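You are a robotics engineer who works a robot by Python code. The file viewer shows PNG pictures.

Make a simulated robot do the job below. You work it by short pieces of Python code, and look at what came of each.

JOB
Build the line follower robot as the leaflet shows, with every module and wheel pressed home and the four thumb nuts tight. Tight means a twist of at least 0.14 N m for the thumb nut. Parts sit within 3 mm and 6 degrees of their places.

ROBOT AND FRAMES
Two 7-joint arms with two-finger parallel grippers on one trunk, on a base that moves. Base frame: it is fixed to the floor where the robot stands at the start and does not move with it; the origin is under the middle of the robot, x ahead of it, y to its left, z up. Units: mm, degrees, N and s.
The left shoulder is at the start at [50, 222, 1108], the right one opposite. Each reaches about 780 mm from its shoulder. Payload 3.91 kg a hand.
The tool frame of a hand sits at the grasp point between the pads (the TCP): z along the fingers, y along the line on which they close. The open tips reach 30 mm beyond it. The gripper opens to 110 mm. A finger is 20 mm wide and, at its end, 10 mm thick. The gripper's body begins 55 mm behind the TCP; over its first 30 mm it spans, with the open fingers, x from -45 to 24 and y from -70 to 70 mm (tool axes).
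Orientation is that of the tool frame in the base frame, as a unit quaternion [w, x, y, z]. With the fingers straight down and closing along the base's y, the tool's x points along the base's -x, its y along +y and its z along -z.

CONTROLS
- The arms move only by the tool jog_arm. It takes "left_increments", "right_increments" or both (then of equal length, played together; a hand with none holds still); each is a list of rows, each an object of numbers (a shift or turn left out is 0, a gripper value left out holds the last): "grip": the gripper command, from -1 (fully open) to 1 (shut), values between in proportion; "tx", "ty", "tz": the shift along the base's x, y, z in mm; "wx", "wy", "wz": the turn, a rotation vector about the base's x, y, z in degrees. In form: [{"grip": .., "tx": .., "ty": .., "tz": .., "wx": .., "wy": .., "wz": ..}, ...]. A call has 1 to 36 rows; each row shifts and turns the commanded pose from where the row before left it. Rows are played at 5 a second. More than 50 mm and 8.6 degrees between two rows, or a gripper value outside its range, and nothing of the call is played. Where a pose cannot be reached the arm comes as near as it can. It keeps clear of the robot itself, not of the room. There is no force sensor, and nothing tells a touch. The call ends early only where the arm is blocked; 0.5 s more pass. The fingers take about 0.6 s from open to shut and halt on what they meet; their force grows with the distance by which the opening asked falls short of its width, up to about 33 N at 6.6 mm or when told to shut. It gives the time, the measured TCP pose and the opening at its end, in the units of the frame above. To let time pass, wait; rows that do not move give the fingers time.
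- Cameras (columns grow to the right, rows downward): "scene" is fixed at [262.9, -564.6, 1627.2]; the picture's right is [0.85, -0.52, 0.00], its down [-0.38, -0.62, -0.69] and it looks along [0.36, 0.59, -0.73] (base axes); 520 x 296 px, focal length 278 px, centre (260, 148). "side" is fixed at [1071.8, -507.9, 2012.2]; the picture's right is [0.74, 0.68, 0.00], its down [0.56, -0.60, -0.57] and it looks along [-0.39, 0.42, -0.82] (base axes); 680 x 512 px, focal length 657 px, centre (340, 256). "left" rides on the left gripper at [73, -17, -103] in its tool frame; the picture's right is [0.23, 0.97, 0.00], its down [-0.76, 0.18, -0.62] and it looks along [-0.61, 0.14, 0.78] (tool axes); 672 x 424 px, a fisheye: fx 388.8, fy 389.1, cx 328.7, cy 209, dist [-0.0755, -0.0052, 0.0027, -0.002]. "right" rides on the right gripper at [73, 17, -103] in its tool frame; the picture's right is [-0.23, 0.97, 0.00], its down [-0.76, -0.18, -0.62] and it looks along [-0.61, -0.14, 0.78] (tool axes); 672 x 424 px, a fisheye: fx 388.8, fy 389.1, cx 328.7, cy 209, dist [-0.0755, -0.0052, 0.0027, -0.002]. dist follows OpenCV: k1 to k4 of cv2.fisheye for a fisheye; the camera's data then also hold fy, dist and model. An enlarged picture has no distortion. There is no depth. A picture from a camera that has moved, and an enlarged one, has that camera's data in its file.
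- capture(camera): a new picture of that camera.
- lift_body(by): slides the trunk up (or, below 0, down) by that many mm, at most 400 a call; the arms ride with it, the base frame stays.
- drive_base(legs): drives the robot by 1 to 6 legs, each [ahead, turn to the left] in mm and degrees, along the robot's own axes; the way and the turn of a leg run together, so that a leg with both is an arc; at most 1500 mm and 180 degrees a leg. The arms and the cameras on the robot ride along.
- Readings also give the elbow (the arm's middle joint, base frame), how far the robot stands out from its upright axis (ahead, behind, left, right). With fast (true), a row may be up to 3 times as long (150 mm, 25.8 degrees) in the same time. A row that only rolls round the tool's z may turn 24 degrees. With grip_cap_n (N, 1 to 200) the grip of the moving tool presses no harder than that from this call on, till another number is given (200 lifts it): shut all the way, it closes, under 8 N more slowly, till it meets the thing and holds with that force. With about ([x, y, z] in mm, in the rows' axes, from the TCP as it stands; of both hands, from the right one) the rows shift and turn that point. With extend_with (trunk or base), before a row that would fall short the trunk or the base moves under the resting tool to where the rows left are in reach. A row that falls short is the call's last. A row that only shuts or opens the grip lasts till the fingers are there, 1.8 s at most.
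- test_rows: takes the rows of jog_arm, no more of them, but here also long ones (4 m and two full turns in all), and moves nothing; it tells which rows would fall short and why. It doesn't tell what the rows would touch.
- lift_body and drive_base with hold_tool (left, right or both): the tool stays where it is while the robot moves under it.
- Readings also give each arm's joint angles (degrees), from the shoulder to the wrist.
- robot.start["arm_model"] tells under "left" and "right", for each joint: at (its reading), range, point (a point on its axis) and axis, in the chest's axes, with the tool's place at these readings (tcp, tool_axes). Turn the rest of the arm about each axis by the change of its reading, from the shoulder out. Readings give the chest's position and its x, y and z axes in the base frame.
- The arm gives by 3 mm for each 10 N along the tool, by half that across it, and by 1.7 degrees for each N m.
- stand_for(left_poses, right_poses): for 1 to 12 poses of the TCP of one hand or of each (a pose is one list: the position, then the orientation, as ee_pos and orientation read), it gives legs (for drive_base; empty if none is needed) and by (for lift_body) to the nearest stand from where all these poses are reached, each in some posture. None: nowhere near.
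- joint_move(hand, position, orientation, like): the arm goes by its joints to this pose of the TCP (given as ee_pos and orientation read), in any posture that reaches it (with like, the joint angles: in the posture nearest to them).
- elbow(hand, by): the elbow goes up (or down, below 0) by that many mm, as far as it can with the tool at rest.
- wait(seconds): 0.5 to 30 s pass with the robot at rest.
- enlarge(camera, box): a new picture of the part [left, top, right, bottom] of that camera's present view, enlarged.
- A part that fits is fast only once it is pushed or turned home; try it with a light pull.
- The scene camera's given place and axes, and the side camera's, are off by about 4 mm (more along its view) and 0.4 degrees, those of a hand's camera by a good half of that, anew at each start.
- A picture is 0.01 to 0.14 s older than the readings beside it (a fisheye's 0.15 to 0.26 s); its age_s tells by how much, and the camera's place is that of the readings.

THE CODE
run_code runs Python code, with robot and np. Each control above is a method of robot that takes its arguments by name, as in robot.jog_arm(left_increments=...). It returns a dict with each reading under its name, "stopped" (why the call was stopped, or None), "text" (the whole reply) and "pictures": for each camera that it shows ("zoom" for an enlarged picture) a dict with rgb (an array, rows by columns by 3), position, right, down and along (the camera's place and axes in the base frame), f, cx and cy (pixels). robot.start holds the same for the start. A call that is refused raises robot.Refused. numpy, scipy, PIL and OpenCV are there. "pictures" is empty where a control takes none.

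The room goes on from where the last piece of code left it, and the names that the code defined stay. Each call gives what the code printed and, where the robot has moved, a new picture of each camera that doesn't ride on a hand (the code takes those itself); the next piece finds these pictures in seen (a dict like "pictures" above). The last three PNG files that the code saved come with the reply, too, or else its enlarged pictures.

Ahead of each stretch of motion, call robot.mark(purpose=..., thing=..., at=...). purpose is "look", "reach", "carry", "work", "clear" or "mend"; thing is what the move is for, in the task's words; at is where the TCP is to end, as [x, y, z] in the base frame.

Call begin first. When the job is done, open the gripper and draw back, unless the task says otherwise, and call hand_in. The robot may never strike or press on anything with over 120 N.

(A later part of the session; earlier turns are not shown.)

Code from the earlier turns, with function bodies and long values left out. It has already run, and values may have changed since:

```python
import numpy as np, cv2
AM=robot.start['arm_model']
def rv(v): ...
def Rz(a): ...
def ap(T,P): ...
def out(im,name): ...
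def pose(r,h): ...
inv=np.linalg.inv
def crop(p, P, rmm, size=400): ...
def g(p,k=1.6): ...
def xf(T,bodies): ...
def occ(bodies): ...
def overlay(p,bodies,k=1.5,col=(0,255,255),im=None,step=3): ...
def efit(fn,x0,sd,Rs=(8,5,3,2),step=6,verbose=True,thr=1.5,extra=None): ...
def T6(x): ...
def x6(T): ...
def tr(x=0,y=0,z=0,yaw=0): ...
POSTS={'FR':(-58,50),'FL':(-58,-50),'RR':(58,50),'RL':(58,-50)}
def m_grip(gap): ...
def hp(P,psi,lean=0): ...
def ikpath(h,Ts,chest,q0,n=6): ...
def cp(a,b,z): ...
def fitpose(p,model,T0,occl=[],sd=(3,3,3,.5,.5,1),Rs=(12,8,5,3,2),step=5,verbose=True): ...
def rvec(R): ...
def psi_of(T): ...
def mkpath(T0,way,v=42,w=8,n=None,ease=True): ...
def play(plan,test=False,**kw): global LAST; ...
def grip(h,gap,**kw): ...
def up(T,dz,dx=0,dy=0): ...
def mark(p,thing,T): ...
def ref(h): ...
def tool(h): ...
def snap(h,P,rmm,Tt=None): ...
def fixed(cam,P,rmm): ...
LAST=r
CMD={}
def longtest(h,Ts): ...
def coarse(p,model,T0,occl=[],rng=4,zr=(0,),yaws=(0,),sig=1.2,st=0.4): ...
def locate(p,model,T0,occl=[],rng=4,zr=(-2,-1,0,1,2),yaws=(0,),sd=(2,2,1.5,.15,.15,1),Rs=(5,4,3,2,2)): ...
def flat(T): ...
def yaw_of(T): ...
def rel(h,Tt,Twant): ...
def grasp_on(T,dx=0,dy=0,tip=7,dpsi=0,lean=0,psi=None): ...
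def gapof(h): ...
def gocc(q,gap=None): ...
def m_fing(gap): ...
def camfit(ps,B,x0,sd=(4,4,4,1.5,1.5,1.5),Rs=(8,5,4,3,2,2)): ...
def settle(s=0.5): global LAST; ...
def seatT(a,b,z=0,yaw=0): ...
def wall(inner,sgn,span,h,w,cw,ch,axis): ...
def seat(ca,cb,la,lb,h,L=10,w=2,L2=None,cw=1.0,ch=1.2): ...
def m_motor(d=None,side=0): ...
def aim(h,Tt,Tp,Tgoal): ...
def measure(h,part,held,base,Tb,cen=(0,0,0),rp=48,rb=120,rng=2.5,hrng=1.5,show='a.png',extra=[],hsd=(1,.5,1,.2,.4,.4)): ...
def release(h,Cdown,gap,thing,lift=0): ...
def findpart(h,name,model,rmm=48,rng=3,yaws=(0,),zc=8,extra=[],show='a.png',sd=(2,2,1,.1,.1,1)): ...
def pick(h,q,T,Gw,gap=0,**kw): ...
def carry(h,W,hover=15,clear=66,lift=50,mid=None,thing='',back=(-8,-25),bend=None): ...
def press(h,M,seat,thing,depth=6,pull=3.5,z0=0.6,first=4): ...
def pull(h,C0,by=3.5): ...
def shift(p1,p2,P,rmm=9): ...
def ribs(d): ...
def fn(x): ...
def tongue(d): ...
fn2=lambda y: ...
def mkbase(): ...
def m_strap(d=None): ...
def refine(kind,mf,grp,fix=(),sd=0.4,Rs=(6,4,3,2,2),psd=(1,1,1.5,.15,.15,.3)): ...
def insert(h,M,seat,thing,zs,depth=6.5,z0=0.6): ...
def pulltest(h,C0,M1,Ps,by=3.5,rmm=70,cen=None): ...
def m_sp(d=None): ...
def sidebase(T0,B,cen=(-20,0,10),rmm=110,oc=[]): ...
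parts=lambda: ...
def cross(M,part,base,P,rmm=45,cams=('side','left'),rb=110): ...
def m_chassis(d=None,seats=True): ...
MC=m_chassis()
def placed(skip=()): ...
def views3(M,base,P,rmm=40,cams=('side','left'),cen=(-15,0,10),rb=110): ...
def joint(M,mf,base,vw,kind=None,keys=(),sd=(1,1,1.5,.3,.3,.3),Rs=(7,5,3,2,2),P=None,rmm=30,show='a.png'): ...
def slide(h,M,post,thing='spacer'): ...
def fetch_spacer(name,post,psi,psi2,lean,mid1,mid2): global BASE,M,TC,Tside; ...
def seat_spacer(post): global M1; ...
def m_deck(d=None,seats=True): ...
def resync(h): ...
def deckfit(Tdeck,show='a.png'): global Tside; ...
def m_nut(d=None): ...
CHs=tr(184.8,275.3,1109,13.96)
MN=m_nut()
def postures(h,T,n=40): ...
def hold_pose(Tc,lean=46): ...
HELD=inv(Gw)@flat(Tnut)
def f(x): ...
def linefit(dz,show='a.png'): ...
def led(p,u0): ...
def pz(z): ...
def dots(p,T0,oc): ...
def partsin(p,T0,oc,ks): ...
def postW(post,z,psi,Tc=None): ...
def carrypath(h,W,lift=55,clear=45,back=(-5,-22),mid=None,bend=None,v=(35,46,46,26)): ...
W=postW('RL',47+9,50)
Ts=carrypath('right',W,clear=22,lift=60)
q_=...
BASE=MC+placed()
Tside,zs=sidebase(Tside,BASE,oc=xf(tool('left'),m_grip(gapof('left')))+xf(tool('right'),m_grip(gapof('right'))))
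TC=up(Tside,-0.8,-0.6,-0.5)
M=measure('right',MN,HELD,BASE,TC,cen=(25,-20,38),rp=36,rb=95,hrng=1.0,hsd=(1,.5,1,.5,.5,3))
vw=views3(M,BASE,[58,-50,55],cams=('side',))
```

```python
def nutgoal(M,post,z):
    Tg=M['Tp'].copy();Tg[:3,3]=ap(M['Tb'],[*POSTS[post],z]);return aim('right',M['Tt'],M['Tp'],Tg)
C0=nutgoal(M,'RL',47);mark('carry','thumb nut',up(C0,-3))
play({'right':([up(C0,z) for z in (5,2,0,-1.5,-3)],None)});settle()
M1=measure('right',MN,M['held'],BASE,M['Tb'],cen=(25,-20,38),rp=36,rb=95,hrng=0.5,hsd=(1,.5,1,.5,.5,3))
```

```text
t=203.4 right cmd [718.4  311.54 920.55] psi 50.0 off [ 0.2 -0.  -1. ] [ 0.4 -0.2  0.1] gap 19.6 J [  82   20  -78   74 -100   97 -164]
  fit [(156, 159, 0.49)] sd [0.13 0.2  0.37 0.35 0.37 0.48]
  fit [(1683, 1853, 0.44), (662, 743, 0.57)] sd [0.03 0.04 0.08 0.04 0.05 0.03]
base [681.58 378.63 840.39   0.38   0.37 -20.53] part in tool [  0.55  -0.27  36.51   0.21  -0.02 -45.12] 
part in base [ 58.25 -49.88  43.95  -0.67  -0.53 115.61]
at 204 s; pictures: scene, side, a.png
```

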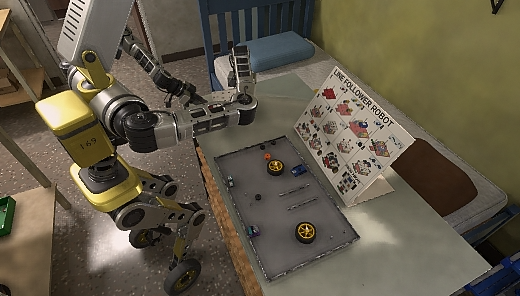

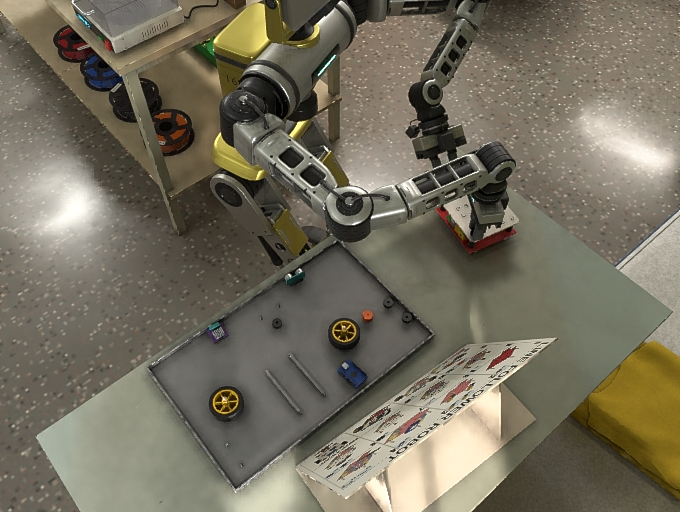

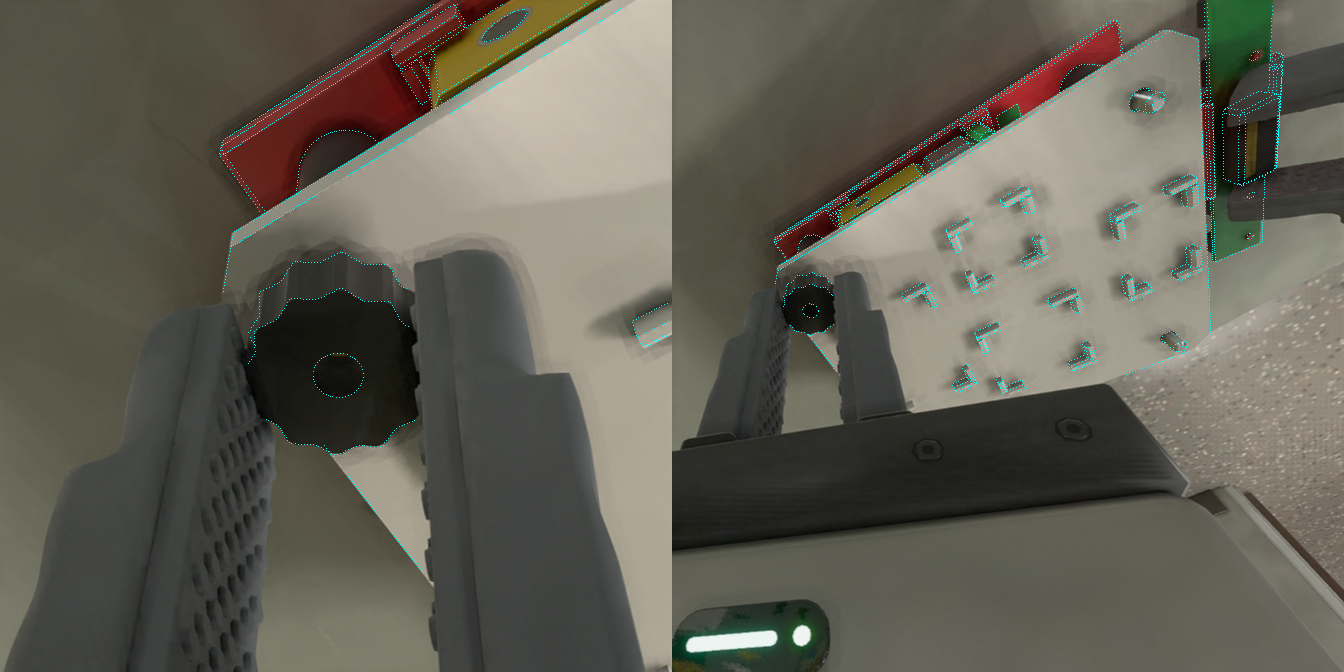

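```python
M=M1;C0=nutgoal(M,'RL',44);mark('carry','thumb nut',up(C0,-3.7))
play({'right':([up(C0,z) for z in (-1.5,-2.8,-3.7)],None)});settle()
M1=measure('right',MN,M['held'],BASE,M['Tb'],cen=(25,-20,38),rp=36,rb=95,hrng=0.5,hsd=(1,.5,1,.5,.5,3),show=None)
def nutz(post,M,rp=36,rb=95):
    a_,b_=POSTS[post];return measure('right',MN,M['held'],BASE,M['Tb'],cen=(a_*0.45,b_*0.4,38),rp=rp,rb=rb,hrng=0.5,hsd=(1,.5,1,.5,.5,3),show=None)
out(np.hstack([g(crop(M1['q'],M1['Tp'][:3,3],22,600),2),g(crop(snap('left',cp(58,-50,45),40),cp(58,-50,45),25,600),1.5)]),'a.png')
```

```text
t=204.6 right cmd [718.12 311.51 916.9 ] psi 50.0 off [-0.   0.3  1.7] [ 0.4 -0.2  0.1] gap 19.6 J [  82   20  -78   74 -100   97 -164]
  fit [(150, 160, 0.53)] sd [0.15 0.22 0.4  0.36 0.39 0.5 ]
  fit [(1676, 1842, 0.5), (743, 757, 0.42)] sd [0.03 0.03 0.08 0.04 0.05 0.03]
base [681.03 378.67 840.22   0.45   0.24 -20.56] part in tool [  0.28  -0.32  36.93   0.18  -0.05 -45.3 ] 
part in base [ 58.12 -49.4   42.36  -0.53  -0.34 115.79]
at 205 s; pictures: scene, side, a.png
```

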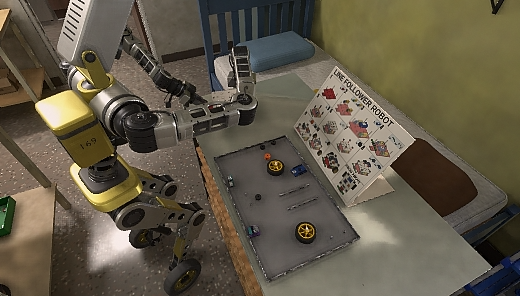

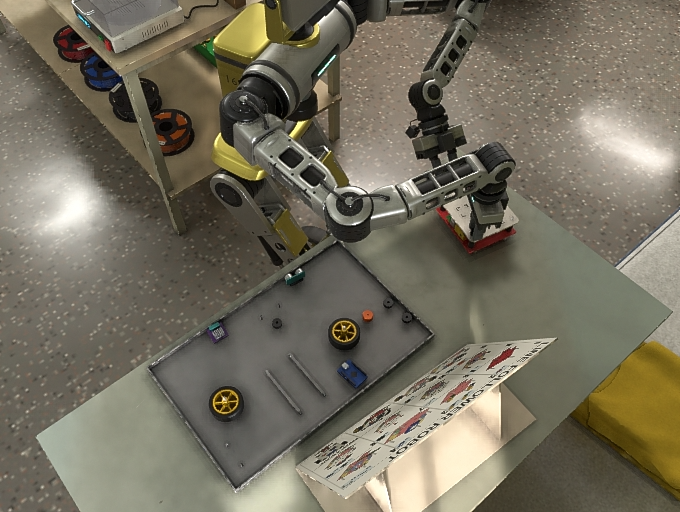

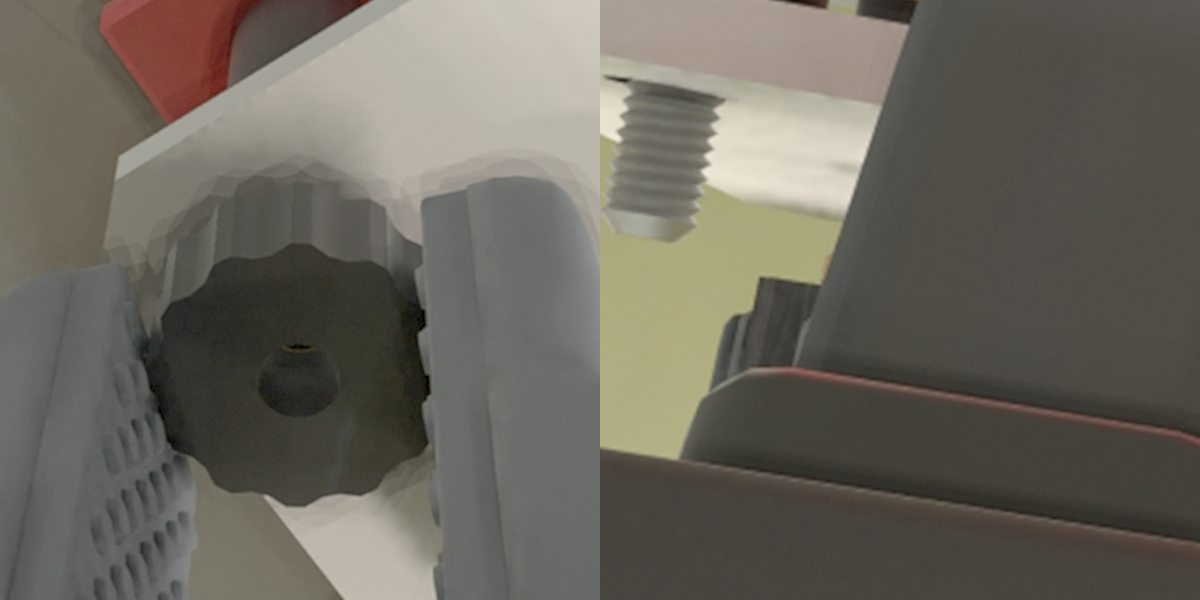

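```python
M=M1
print('tool in base',x6(inv(M['Tb'])@M['Tt']))
for rows in ([dict(wz=-24.)]*3,[dict(wz=-24.,tz=-0.1)]*3,[dict(wz=-24.,tx=0.1)]*3):
    try: print(robot.test_rows(right_increments=rows)['text'])
    except Exception as e: print('refused',e)
print(robot.test_rows(right_increments=[dict(wz=-23.5)]*14)['text'])
print(CMD['right'], AM['right']['range'])
```

```text
tool in base [  57.69  -49.     79.29 -103.72  146.79   -0.39]
every row is in reach
every row is in reach
every row is in reach
every row is in reach
[[ -0.64  -0.77   0.   718.12]
 [ -0.77   0.64   0.   311.51]
 [  0.     0.    -1.   916.9 ]
 [  0.     0.     0.     1.  ]] [[-66.0, 170.0], [-23.0, 147.0], [-147.0, 147.0], [2.0, 144.0], [-164.0, 164.0], [-115.0, 115.0], [-172.0, 172.0]]
at 205 s; pictures: scene, side
```

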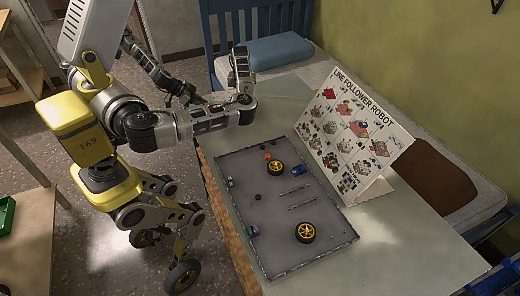

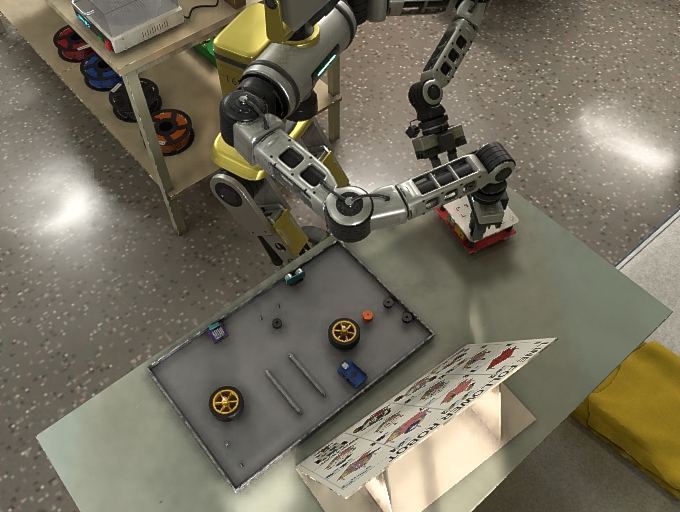

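```python
def rollposes(C,deg,dz=0,ecc=(0,0),step=23.9):
    n=int(np.ceil(abs(deg)/step));P=ap(C,[ecc[0],ecc[1],0]);o=[]
    for i in range(1,n+1):
        o.append(up(tr(*P,deg*i/n)@tr(*(-P))@C,dz*i/n))
    return o
ecc=(0.5,0.0)
Ts=rollposes(CMD['right'],-165,dz=-0.4,ecc=ecc);mark('work','thumb nut',Ts[-1])
try: play({'right':(Ts,None)},grip_cap_n=22)
except robot.Refused as e:
    print('refused',e);Ts=rollposes(CMD['right'],-165);play({'right':(Ts,None)},grip_cap_n=22)
settle();M1=nutz('RL',M);print('tool in base',x6(inv(M1['Tb'])@M1['Tt'])[:3])
out(np.hstack([overlay(M1['q'],xf(M1['Tp'],MN)+xf(M1['Tb'],BASE)+gocc(M1['q']),k=1.6),g(M1['qw'],1.2)]),'a.png')
```

```text
t=207.0 right cmd [717.59 310.67 916.5 ] psi -115.0 off [0.1 0.7 1.6] [-0.4  0.   0.1] gap 19.6 J [  78   19  -71   73 -106  102    0]
  fit [(155, 157, 0.38)] sd [0.12 0.19 0.35 0.36 0.37 0.47]
  fit [(1252, 1303, 0.32), (489, 571, 0.35)] sd [0.03 0.05 0.06 0.08 0.03 0.03]
base [680.   378.47 839.92   0.26   0.24 -20.33] part in tool [  0.49  -0.3   36.36   0.27   0.08 -47.  ] 
part in base [ 58.02 -49.37  41.79  -0.47  -0.4  -47.61]
tool in base [ 58.   -49.53  78.15]
at 207 s; pictures: scene, side, a.png
```

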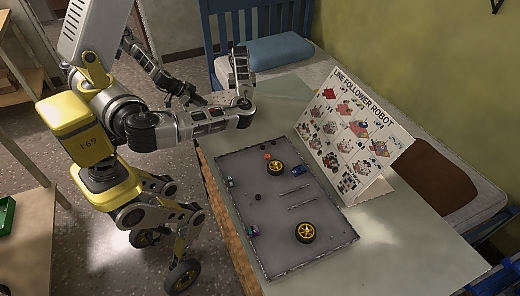

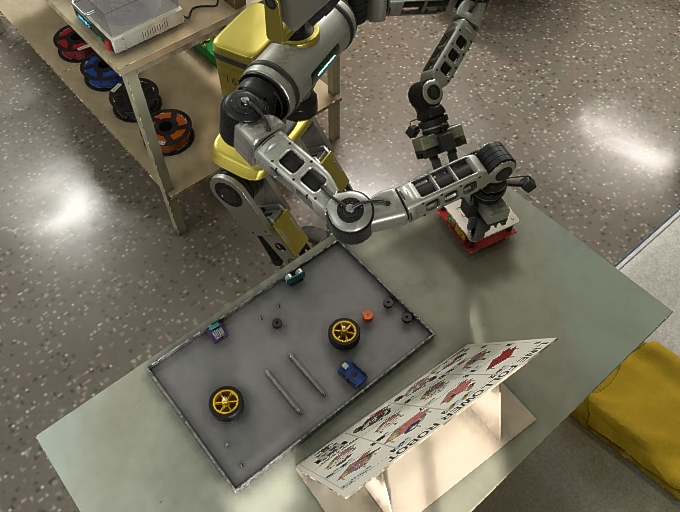

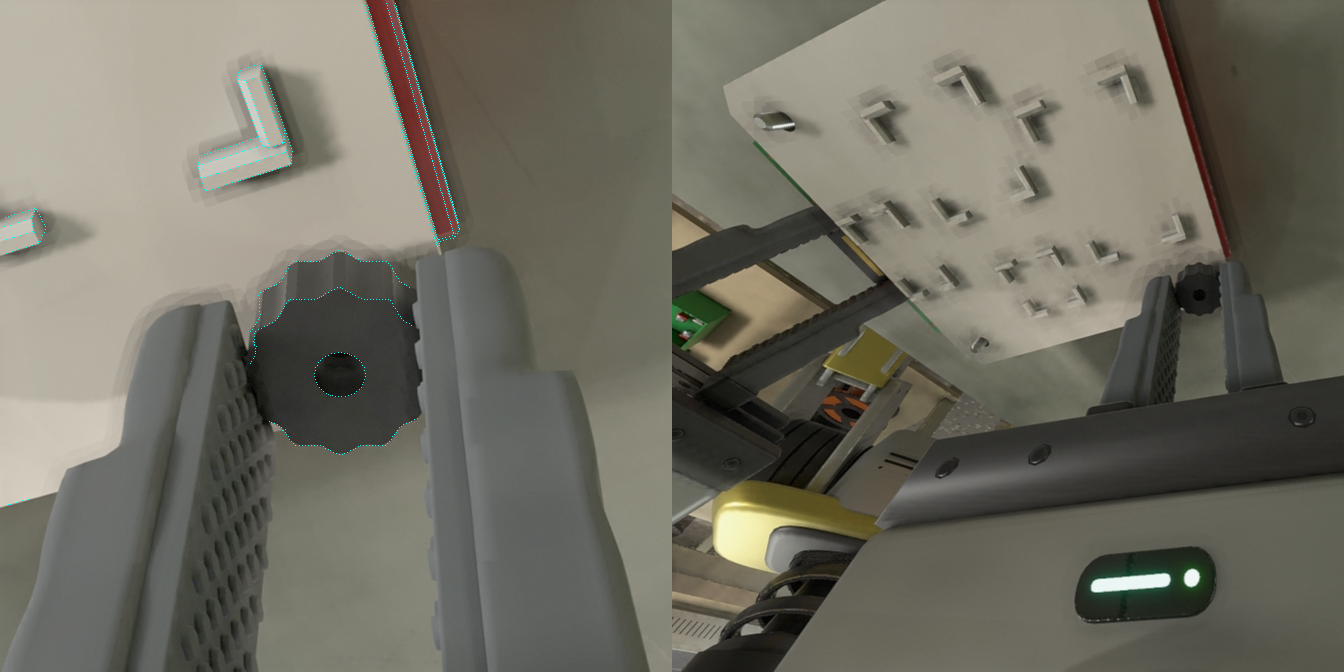

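```python
M=M1;Ts=rollposes(CMD['right'],-165,dz=-0.7,ecc=ecc);mark('work','thumb nut',Ts[-1])
play({'right':(Ts,None)})
settle();M1=nutz('RL',M);print('tool in base',x6(inv(M1['Tb'])@M1['Tt'])[:3])
out(np.hstack([overlay(M1['q'],xf(M1['Tp'],MN)+xf(M1['Tb'],BASE)+gocc(M1['q']),k=1.6),g(crop(M1['q'],M1['Tp'][:3,3],22,672),2.5)]),'a.png')
```

```text
t=209.3 right cmd [717.88 311.62 915.8 ] psi 80.0 off [0.  1.2 2.6] [ 0.1 -0.2  0. ] gap 19.6 J [  74   18  -64   74 -111  105  164]
  fit [(149, 157, 0.37)] sd [0.12 0.21 0.37 0.36 0.38 0.49]
  fit [(1202, 1283, 0.37), (925, 958, 0.34)] sd [0.04 0.04 0.09 0.04 0.05 0.03]
base [681.96 379.26 841.08   0.68   0.24 -20.49] part in tool [  0.65  -0.27  36.01   0.21  -0.03 -47.63] 
part in base [ 58.03 -49.83  42.1   -0.94   0.1  148.05]
tool in base [ 57.33 -48.98  78.1 ]
at 210 s; pictures: scene, side, a.png
```

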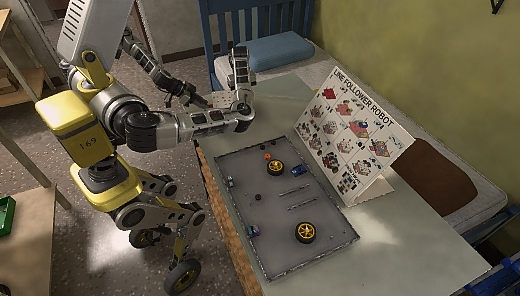

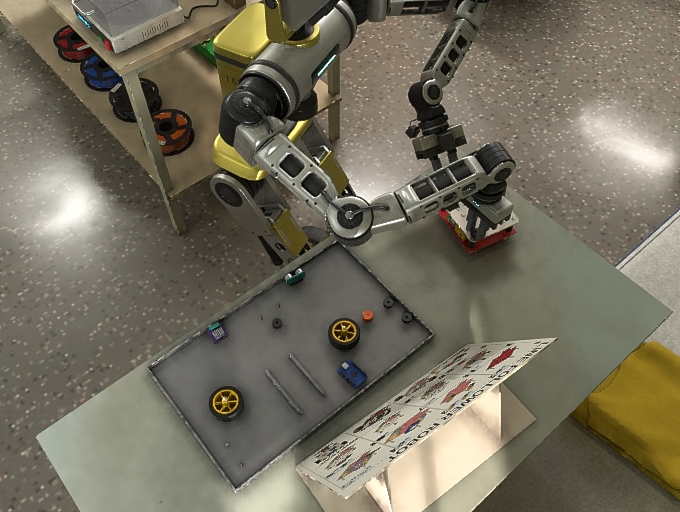

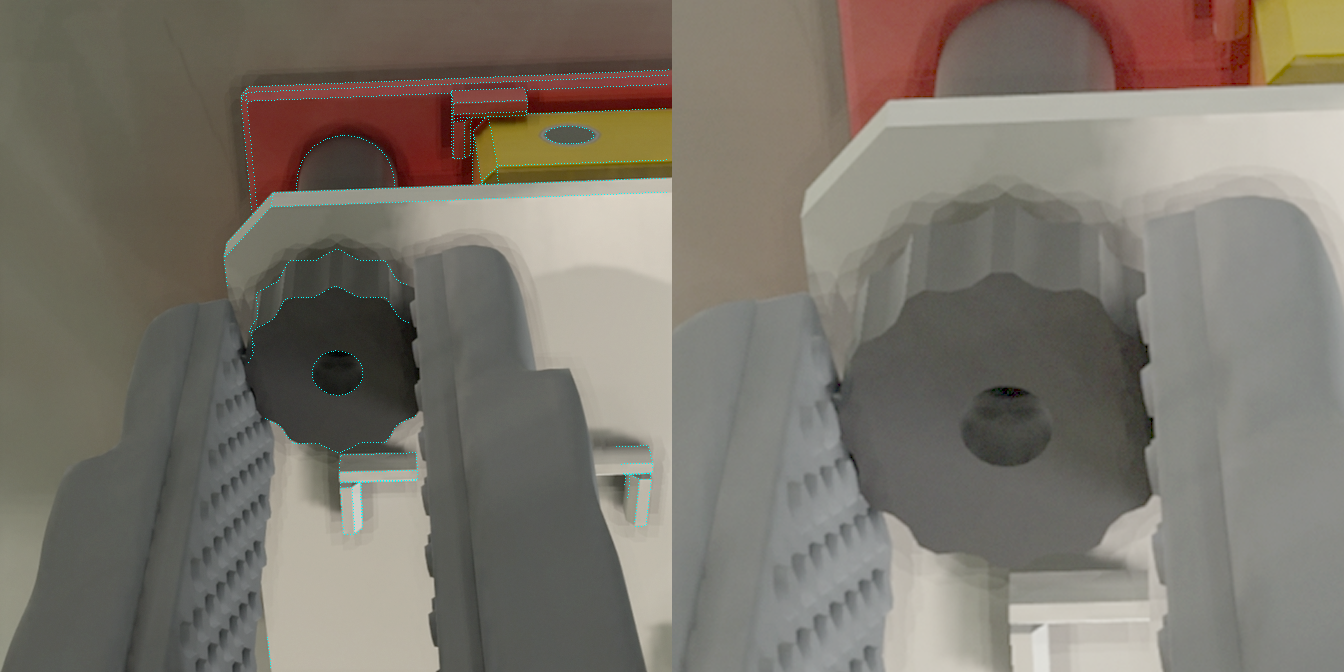

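```python
M=M1;C=CMD['right'];Cc=C.copy();Cc[:3,3]=ap(C,[ecc[0],ecc[1],0])+[0,0,1.2]
back=rollposes(Cc,327.5);mark('work','thumb nut',back[-1])
play({'right':([up(C,1.2),up(C,1.2)]+back,{1:28})});settle()
def freenut(post,Tb,z0,yaw0,show='a.png'):
    """fit chassis and the nut on its post (height, yaw, small play) in the right camera"""
    a_,b_=POSTS[post];Tt=tool('right');q=snap('right',ap(Tb,[a_,b_,z0+6]),34,Tt);qw=snap('right',ap(Tb,[a_*.45,b_*.4,38]),95,Tt)
    oc=gocc(q)+xf(tool('left'),m_grip(gapof('left')));N0=tr(a_,b_,z0,yaw0)
    Tb=coarse(qw,BASE,Tb,oc+occ(xf(Tb@N0,MN)),2.5,(-2,-1,0,1,2))
    x=efit(lambda x:[(p,xf(Tb@T6(x),BASE)+oc+occ(xf(Tb@N0,MN))) for p in (qw,q)],np.zeros(6),(2,2,2,.2,.2,1),Rs=(5,3,2,2),step=5,verbose=False);Tb=Tb@T6(x)
    Tn=coarse(q,MN,Tb@N0,gocc(q),0.4,np.arange(-1.6,1.61,.4),yaws=np.arange(-15,15,2.5))
    Tn=Tb@tr(a_,b_,(inv(Tb)@Tn)[2,3],yaw_of(inv(Tb)@Tn))
    Tn=fitpose(q,MN,Tn,gocc(q),sd=(.15,.15,1.5,.2,.2,4),Rs=(6,4,3,2,2));N=inv(Tb)@Tn
    print('chassis',x6(Tb),'\nnut',np.round(N[:3,3],2),'yaw %.1f'%yaw_of(N),'phase in tool %.1f'%((yaw_of(Tn)-psi_of(Tt)+15)%30-15),'tool in chassis',np.round((inv(Tb)@Tt)[:3,3],2),'nut in tool',np.round(ap(inv(Tt)@Tn,[0,0,8]),2))
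    if show: out(np.hstack([overlay(p,xf(Tn,MN)+xf(Tb,BASE)+oc,k=1.6) for p in (q,qw)]),show)
    return dict(Tt=Tt,Tp=Tn,Tb=Tb,held=inv(Tt)@Tn,q=q,qw=qw,z=N[2,3],yaw=yaw_of(N),cmd=CMD['right'].copy())
F=freenut('RL',M['Tb'],42.1,148)
```

```text
t=213.5 right cmd [717.8  311.13 917.  ] psi 47.5 off [-2.   0.7  0.4] [ 0.2 -0.1  0. ] gap 28.7 J [  85   21  -83   74  -96   94 -161]
  fit [(217, 227, 0.47)] sd [0.04 0.12 0.2  0.17 0.18 0.35]
chassis [680.82 379.02 840.86   0.55   0.32 -20.5 ] 
nut [ 57.73 -49.8   42.35] yaw 148.2 phase in tool -9.5 tool in chassis [ 56.8  -49.43  77.08] nut in tool [-0.07 -0.72 26.74]
at 214 s; pictures: scene, side, a.png
```

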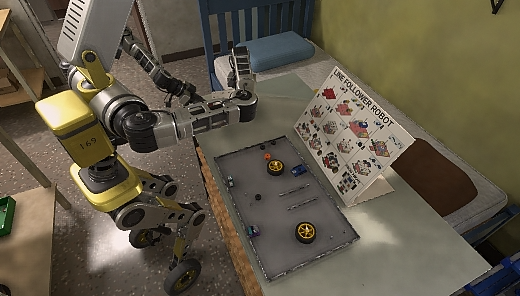

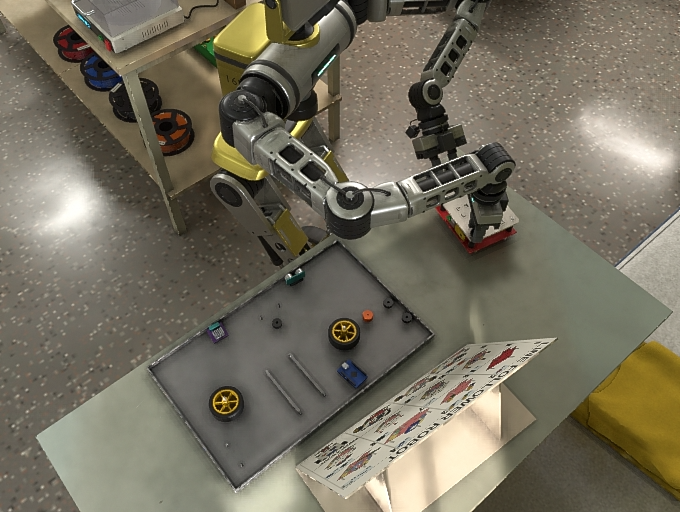

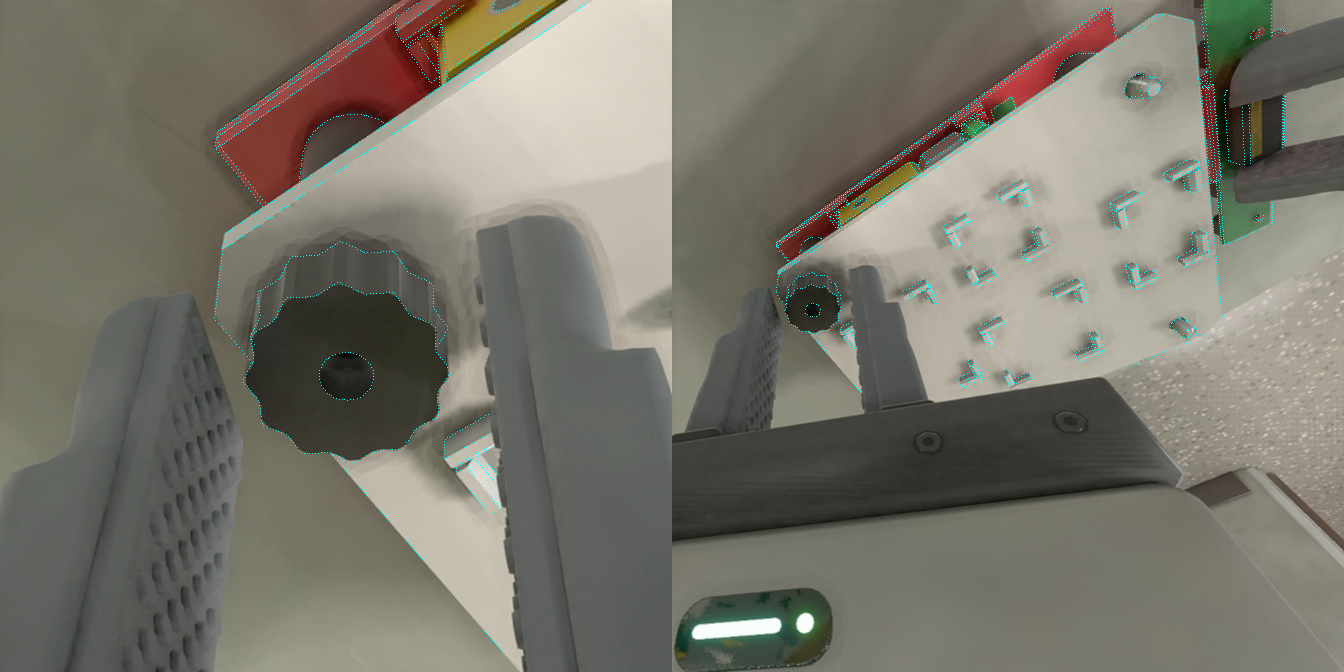

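```python
def centre(F,post,tipz=None):
    """command that puts the TCP on the nut's axis, a flute on the closing line"""
    Tt=F['Tt'];n=ap(inv(Tt)@F['Tp'],[0,0,8]);ph=(yaw_of(F['Tp'])-psi_of(Tt))%30-15
    J7=LAST['right_joint angles'][6]
    if J7-ph<-169: ph-=30
    tipz=max(45.0,F['z']+3.6) if tipz is None else tipz
    d=Tt[:3,:3]@[n[0],n[1]+0.25,0];d[2]=tipz+31.3-(inv(F['Tb'])@Tt)[2,3]
    C=CMD['right'].copy();C[:3,:3]=Rz(ph)@C[:3,:3];C[:3,3]+=d;return C,J7-ph
def stroke(F,post,deg=330,cap=22,backdeg=None,pitch=0.8):
    C,J7=centre(F,post);fw=rollposes(C,-deg,dz=-pitch*deg/360*0.8);print('J7 from',round(J7),'to',round(J7+deg));assert J7+deg<170
    Ts=[C,C]+fw;gr_={1:0}
    if backdeg: Ts+=[fw[-1]]+rollposes(fw[-1],backdeg,dz=0.2);gr_[2+len(fw)]=28
    mark('work','thumb nut',Ts[-1]);play({'right':(Ts,gr_)},grip_cap_n=cap);settle()
stroke(F,'RL',330,backdeg=331);F=freenut('RL',F['Tb'],F['z']-0.75,F['yaw']+30)
```

```text
J7 from -166 to 164
 t=221.0 right cmd [718.19 310.86 916.78] psi 54.0 off [ 1.1  1.4 -0.8] [ 0.5  0.1 -0. ] gap 28.7 J [  86   21  -83   74  -95   94 -168]
  fit [(216, 226, 0.46)] sd [0.09 0.09 0.2  0.18 0.18 0.36]
chassis [681.77 378.77 840.42   0.54   0.33 -20.68] 
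nut [ 57.71 -49.86  41.75] yaw -169.6 phase in tool -3.9 tool in chassis [ 57.59 -49.27  76.49] nut in tool [ 0.47 -0.1  26.74]
at 222 s; pictures: scene, side, a.png
```

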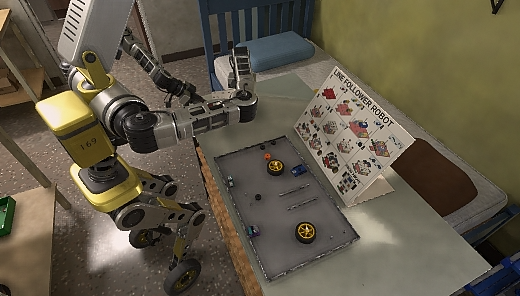

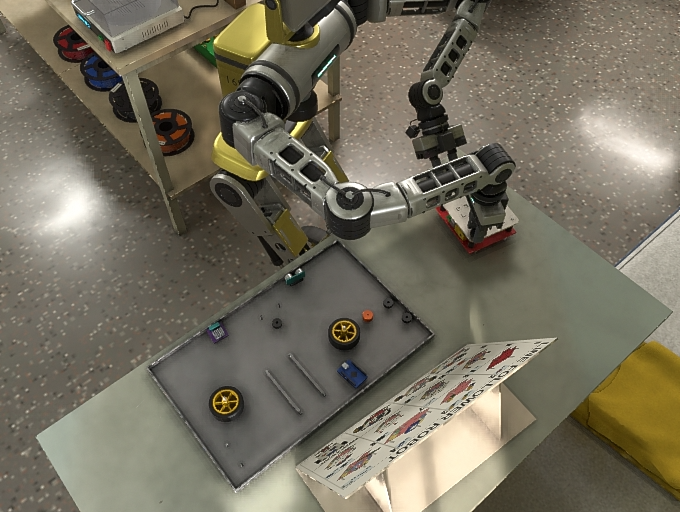

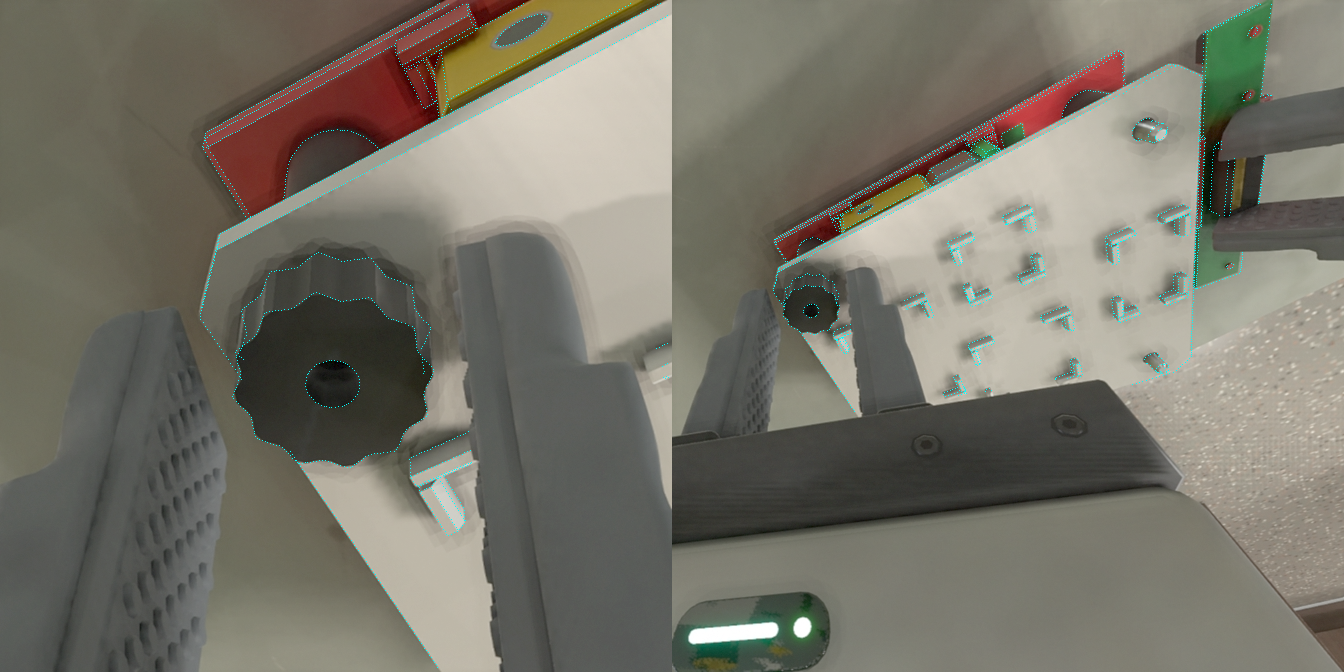

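```python
def stroke(F,post,deg=330,cap=22,backdeg=None,pitch=0.8):
    C,J7=centre(F,post);fw=rollposes(C,-deg,dz=-pitch*deg/360*0.8);print('J7 from',round(J7),'to',round(J7+deg));assert J7+deg<170
    Ts=[C,C]+fw;gr_={1:0}
    if backdeg: Ts+=[fw[-1]]*2+rollposes(fw[-1],backdeg,dz=0.2);gr_[3+len(fw)]=28
    mark('work','thumb nut',Ts[-1]);play({'right':(Ts,gr_)},grip_cap_n=cap);settle()
HIST={'RL':[42.35,41.75]}
for k in range(3):
    C,J7=centre(F,'RL');d=min(330,166-J7);y0=F['yaw']
    if F['z']-0.8*d/360<39.35: break
    stroke(F,'RL',d,backdeg=330);F=freenut('RL',F['Tb'],F['z']-0.72,F['yaw']-d);HIST['RL'].append(round(F['z'],2));print('lag',(F['yaw']-(y0-d)+15)%30-15)
print(HIST)
```

```text
J7 from -149 to 166
 t=229.2 right cmd [717.79 310.57 916.58] psi 50.6 off [0.4 0.  0.2] [ 0.   0.  -0.1] gap 28.7 J [  86   21  -83   74  -95   94 -164]
  fit [(211, 225, 0.47)] sd [0.12 0.04 0.21 0.18 0.17 0.36]
chassis [681.8  378.72 840.52   0.35   0.42 -20.6 ] 
nut [ 57.64 -49.65  41.34] yaw -123.5 phase in tool -14.5 tool in chassis [ 57.48 -50.36  76.89] nut in tool [-0.77  0.32 27.55]
lag 0.627078147930149
J7 from -165 to 165
 t=237.0 right cmd [717.84 311.52 915.6 ] psi 51.1 off [1.2 0.6 0.5] [ 0.4  0.  -0. ] gap 27.6 J [  86   21  -83   74  -95   94 -165]
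  fit [(209, 223, 0.46)] sd [0.1  0.07 0.21 0.18 0.18 0.35]
chassis [681.83 378.36 839.93   0.44   0.38 -20.57] 
nut [ 57.76 -49.85  40.16] yaw -92.1 phase in tool -13.5 tool in chassis [ 57.27 -48.72  76.81] nut in tool [ 0.88 -0.68 28.66]
lag 1.3139583041472633
J7 from -166 to 164
 t=244.8 right cmd [717.62 310.57 914.71] psi 52.6 off [-0.3 -0.6  0.6] [ 0.3 -0.1  0.1] gap 28.3 J [  86   21  -84   74  -95   93 -166]
  fit [(215, 232, 0.52)] sd [0.08 0.09 0.2  0.18 0.18 0.34]
chassis [681.73 378.37 840.31   0.34   0.06 -21.03] 
nut [ 57.72 -49.86  39.83] yaw -74.3 phase in tool 2.4 tool in chassis [ 57.82 -49.63  76.19] nut in tool [ 0.2   0.12 28.36]
lag -12.186663431534157
{'RL': [42.35, 41.75, np.float64(41.34), np.float64(40.16), np.float64(39.83)]}
at 245 s; pictures: scene, side, a.png
```

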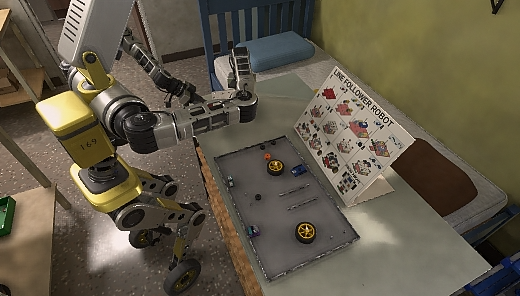

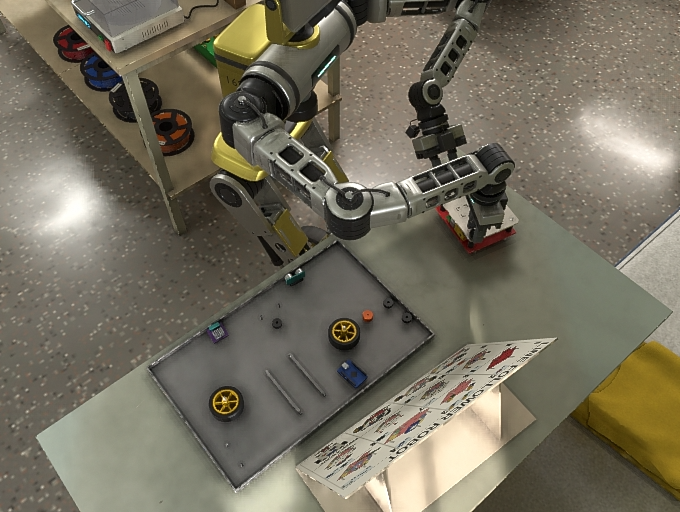

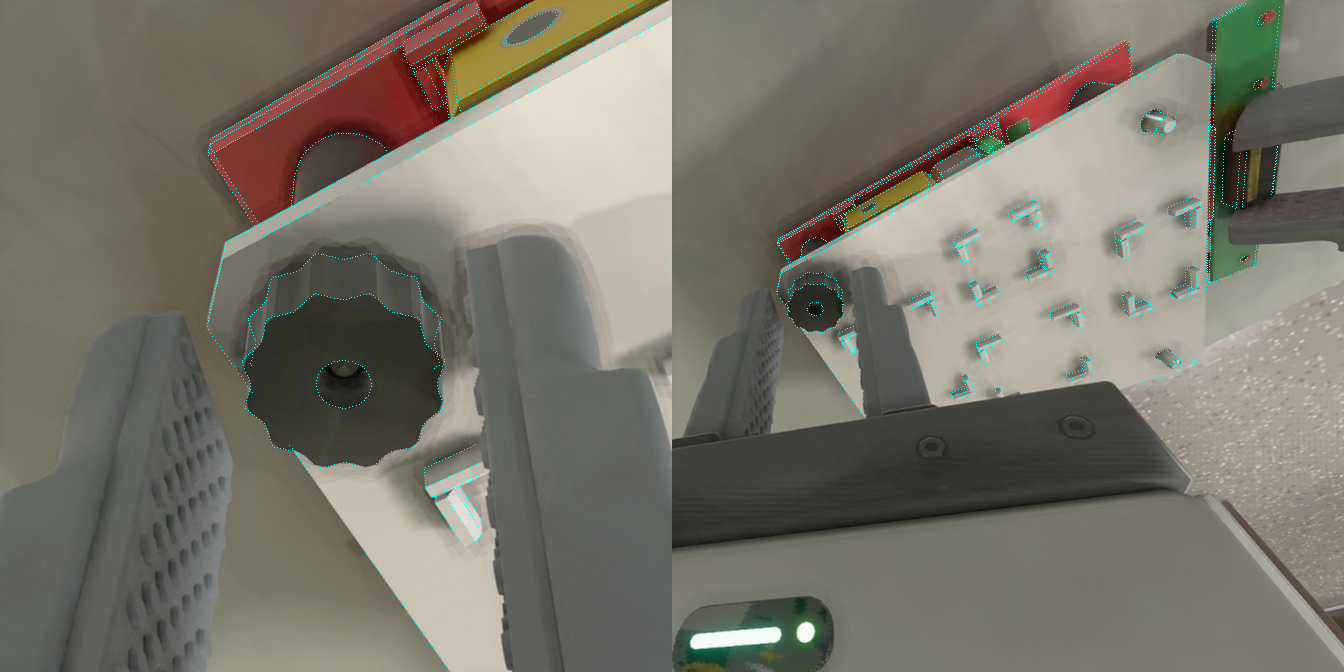

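```python
y0=F['yaw'];C,J7=centre(F,'RL');print(J7)
Ts=[C,C,C]+rollposes(C,-20,step=7);mark('work','thumb nut',Ts[-1]);play({'right':(Ts,{1:0})},grip_cap_n=22);settle()
F2=freenut('RL',F['Tb'],F['z'],y0-10);print('nut turned',F2['yaw']-y0)
```

```text
-153.05351050426702
 t=247.4 right cmd [717.2  310.63 914.82] psi 20.0 off [ 2.4 -0.4  0.2] [-0.   0.1 -0. ] gap 20.1 J [  86   21  -83   74  -96   94 -134]
  fit [(181, 191, 0.54)] sd [0.05 0.12 0.23 0.18 0.18 0.4 ]
chassis [680.82 376.25 839.98   0.25   0.03 -21.85] 
nut [ 57.79 -49.66  39.38] yaw -74.8 phase in tool 3.5 tool in chassis [ 59.9  -47.2   76.09] nut in tool [ 3.09 -0.33 28.72]
nut turned -0.46482273588445366
at 248 s; pictures: scene, side, a.png
```

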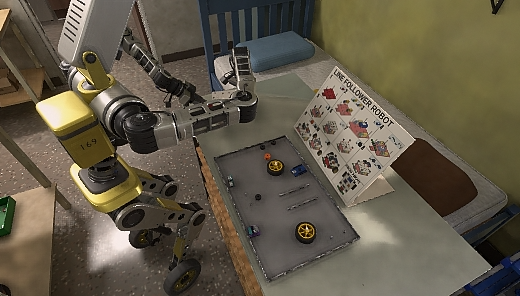

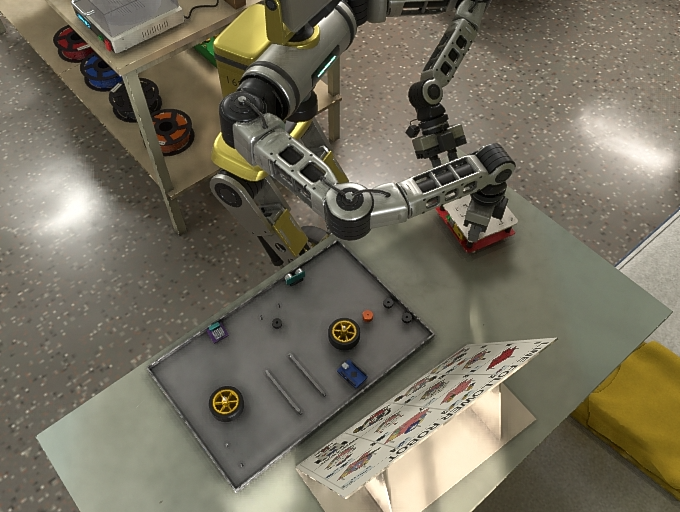

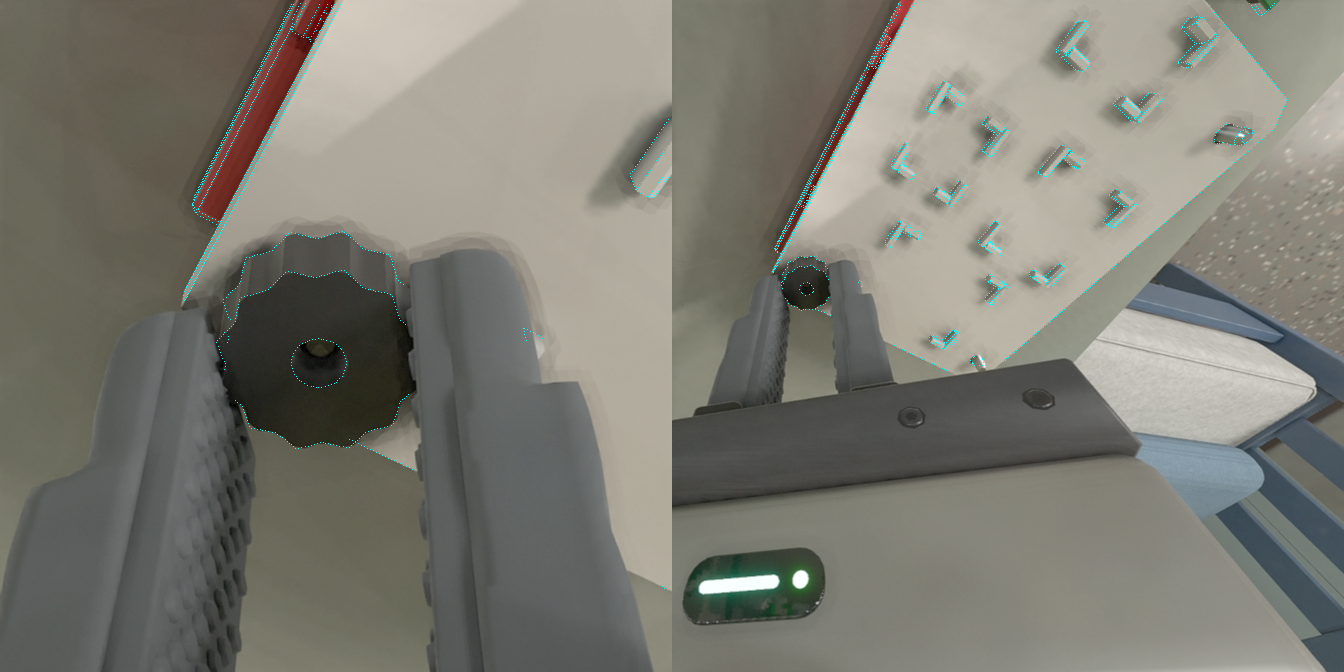

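```python
pa={h:ref(h) for h in('right','left')};La=LAST
mark('clear','thumb nut',CMD['right']);grip('right',29);settle()
pb={h:ref(h) for h in('right','left')}
def flow(p1,p2,show=None):
    a=cv2.cvtColor(p1['rgb'],cv2.COLOR_RGB2GRAY);b=cv2.cvtColor(p2['rgb'],cv2.COLOR_RGB2GRAY)
    U=cv2.goodFeaturesToTrack(a,400,0.02,7);V,st,err=cv2.calcOpticalFlowPyrLK(a,b,U,None,winSize=(15,15),maxLevel=2)
    k=st[:,0]==1;U,V=U[k,0],V[k,0]
    if show:
        im=cv2.resize(p1['rgb'],None,fx=2,fy=2).copy()
        for u,v in zip(U,V): cv2.circle(im,tuple(np.int32(u*2)),2,(255,255,0),-1);cv2.line(im,tuple(np.int32(u*2)),tuple(np.int32(u*2+(v-u)*12)),(255,0,0),1)
        out(im,show)
    return U,V
UV={h:flow(pa[h],pb[h],n) for h,n in(('right','a.png'),('left','b.png'))}
for h in pa: print(h,x6(tr(*(-pose(La,h)[:3,3]))@pose(LAST,h)@inv(pose(La,h))@tr(*pose(La,h)[:3,3])))
```

```text
 t=248.5 right cmd [717.2  310.63 914.82] psi 20.0 off [1.4 0.8 1.3] [ 0.1  0.1 -0. ] gap 29.1 J [  86   21  -83   74  -96   94 -133]
right [-0.7  1.3  1.1 -0.  -0.   0. ]
left [ 2.1  -1.7  -0.7  -0.06 -0.1   0.11]
at 249 s; pictures: scene, side, a.png, b.png
```

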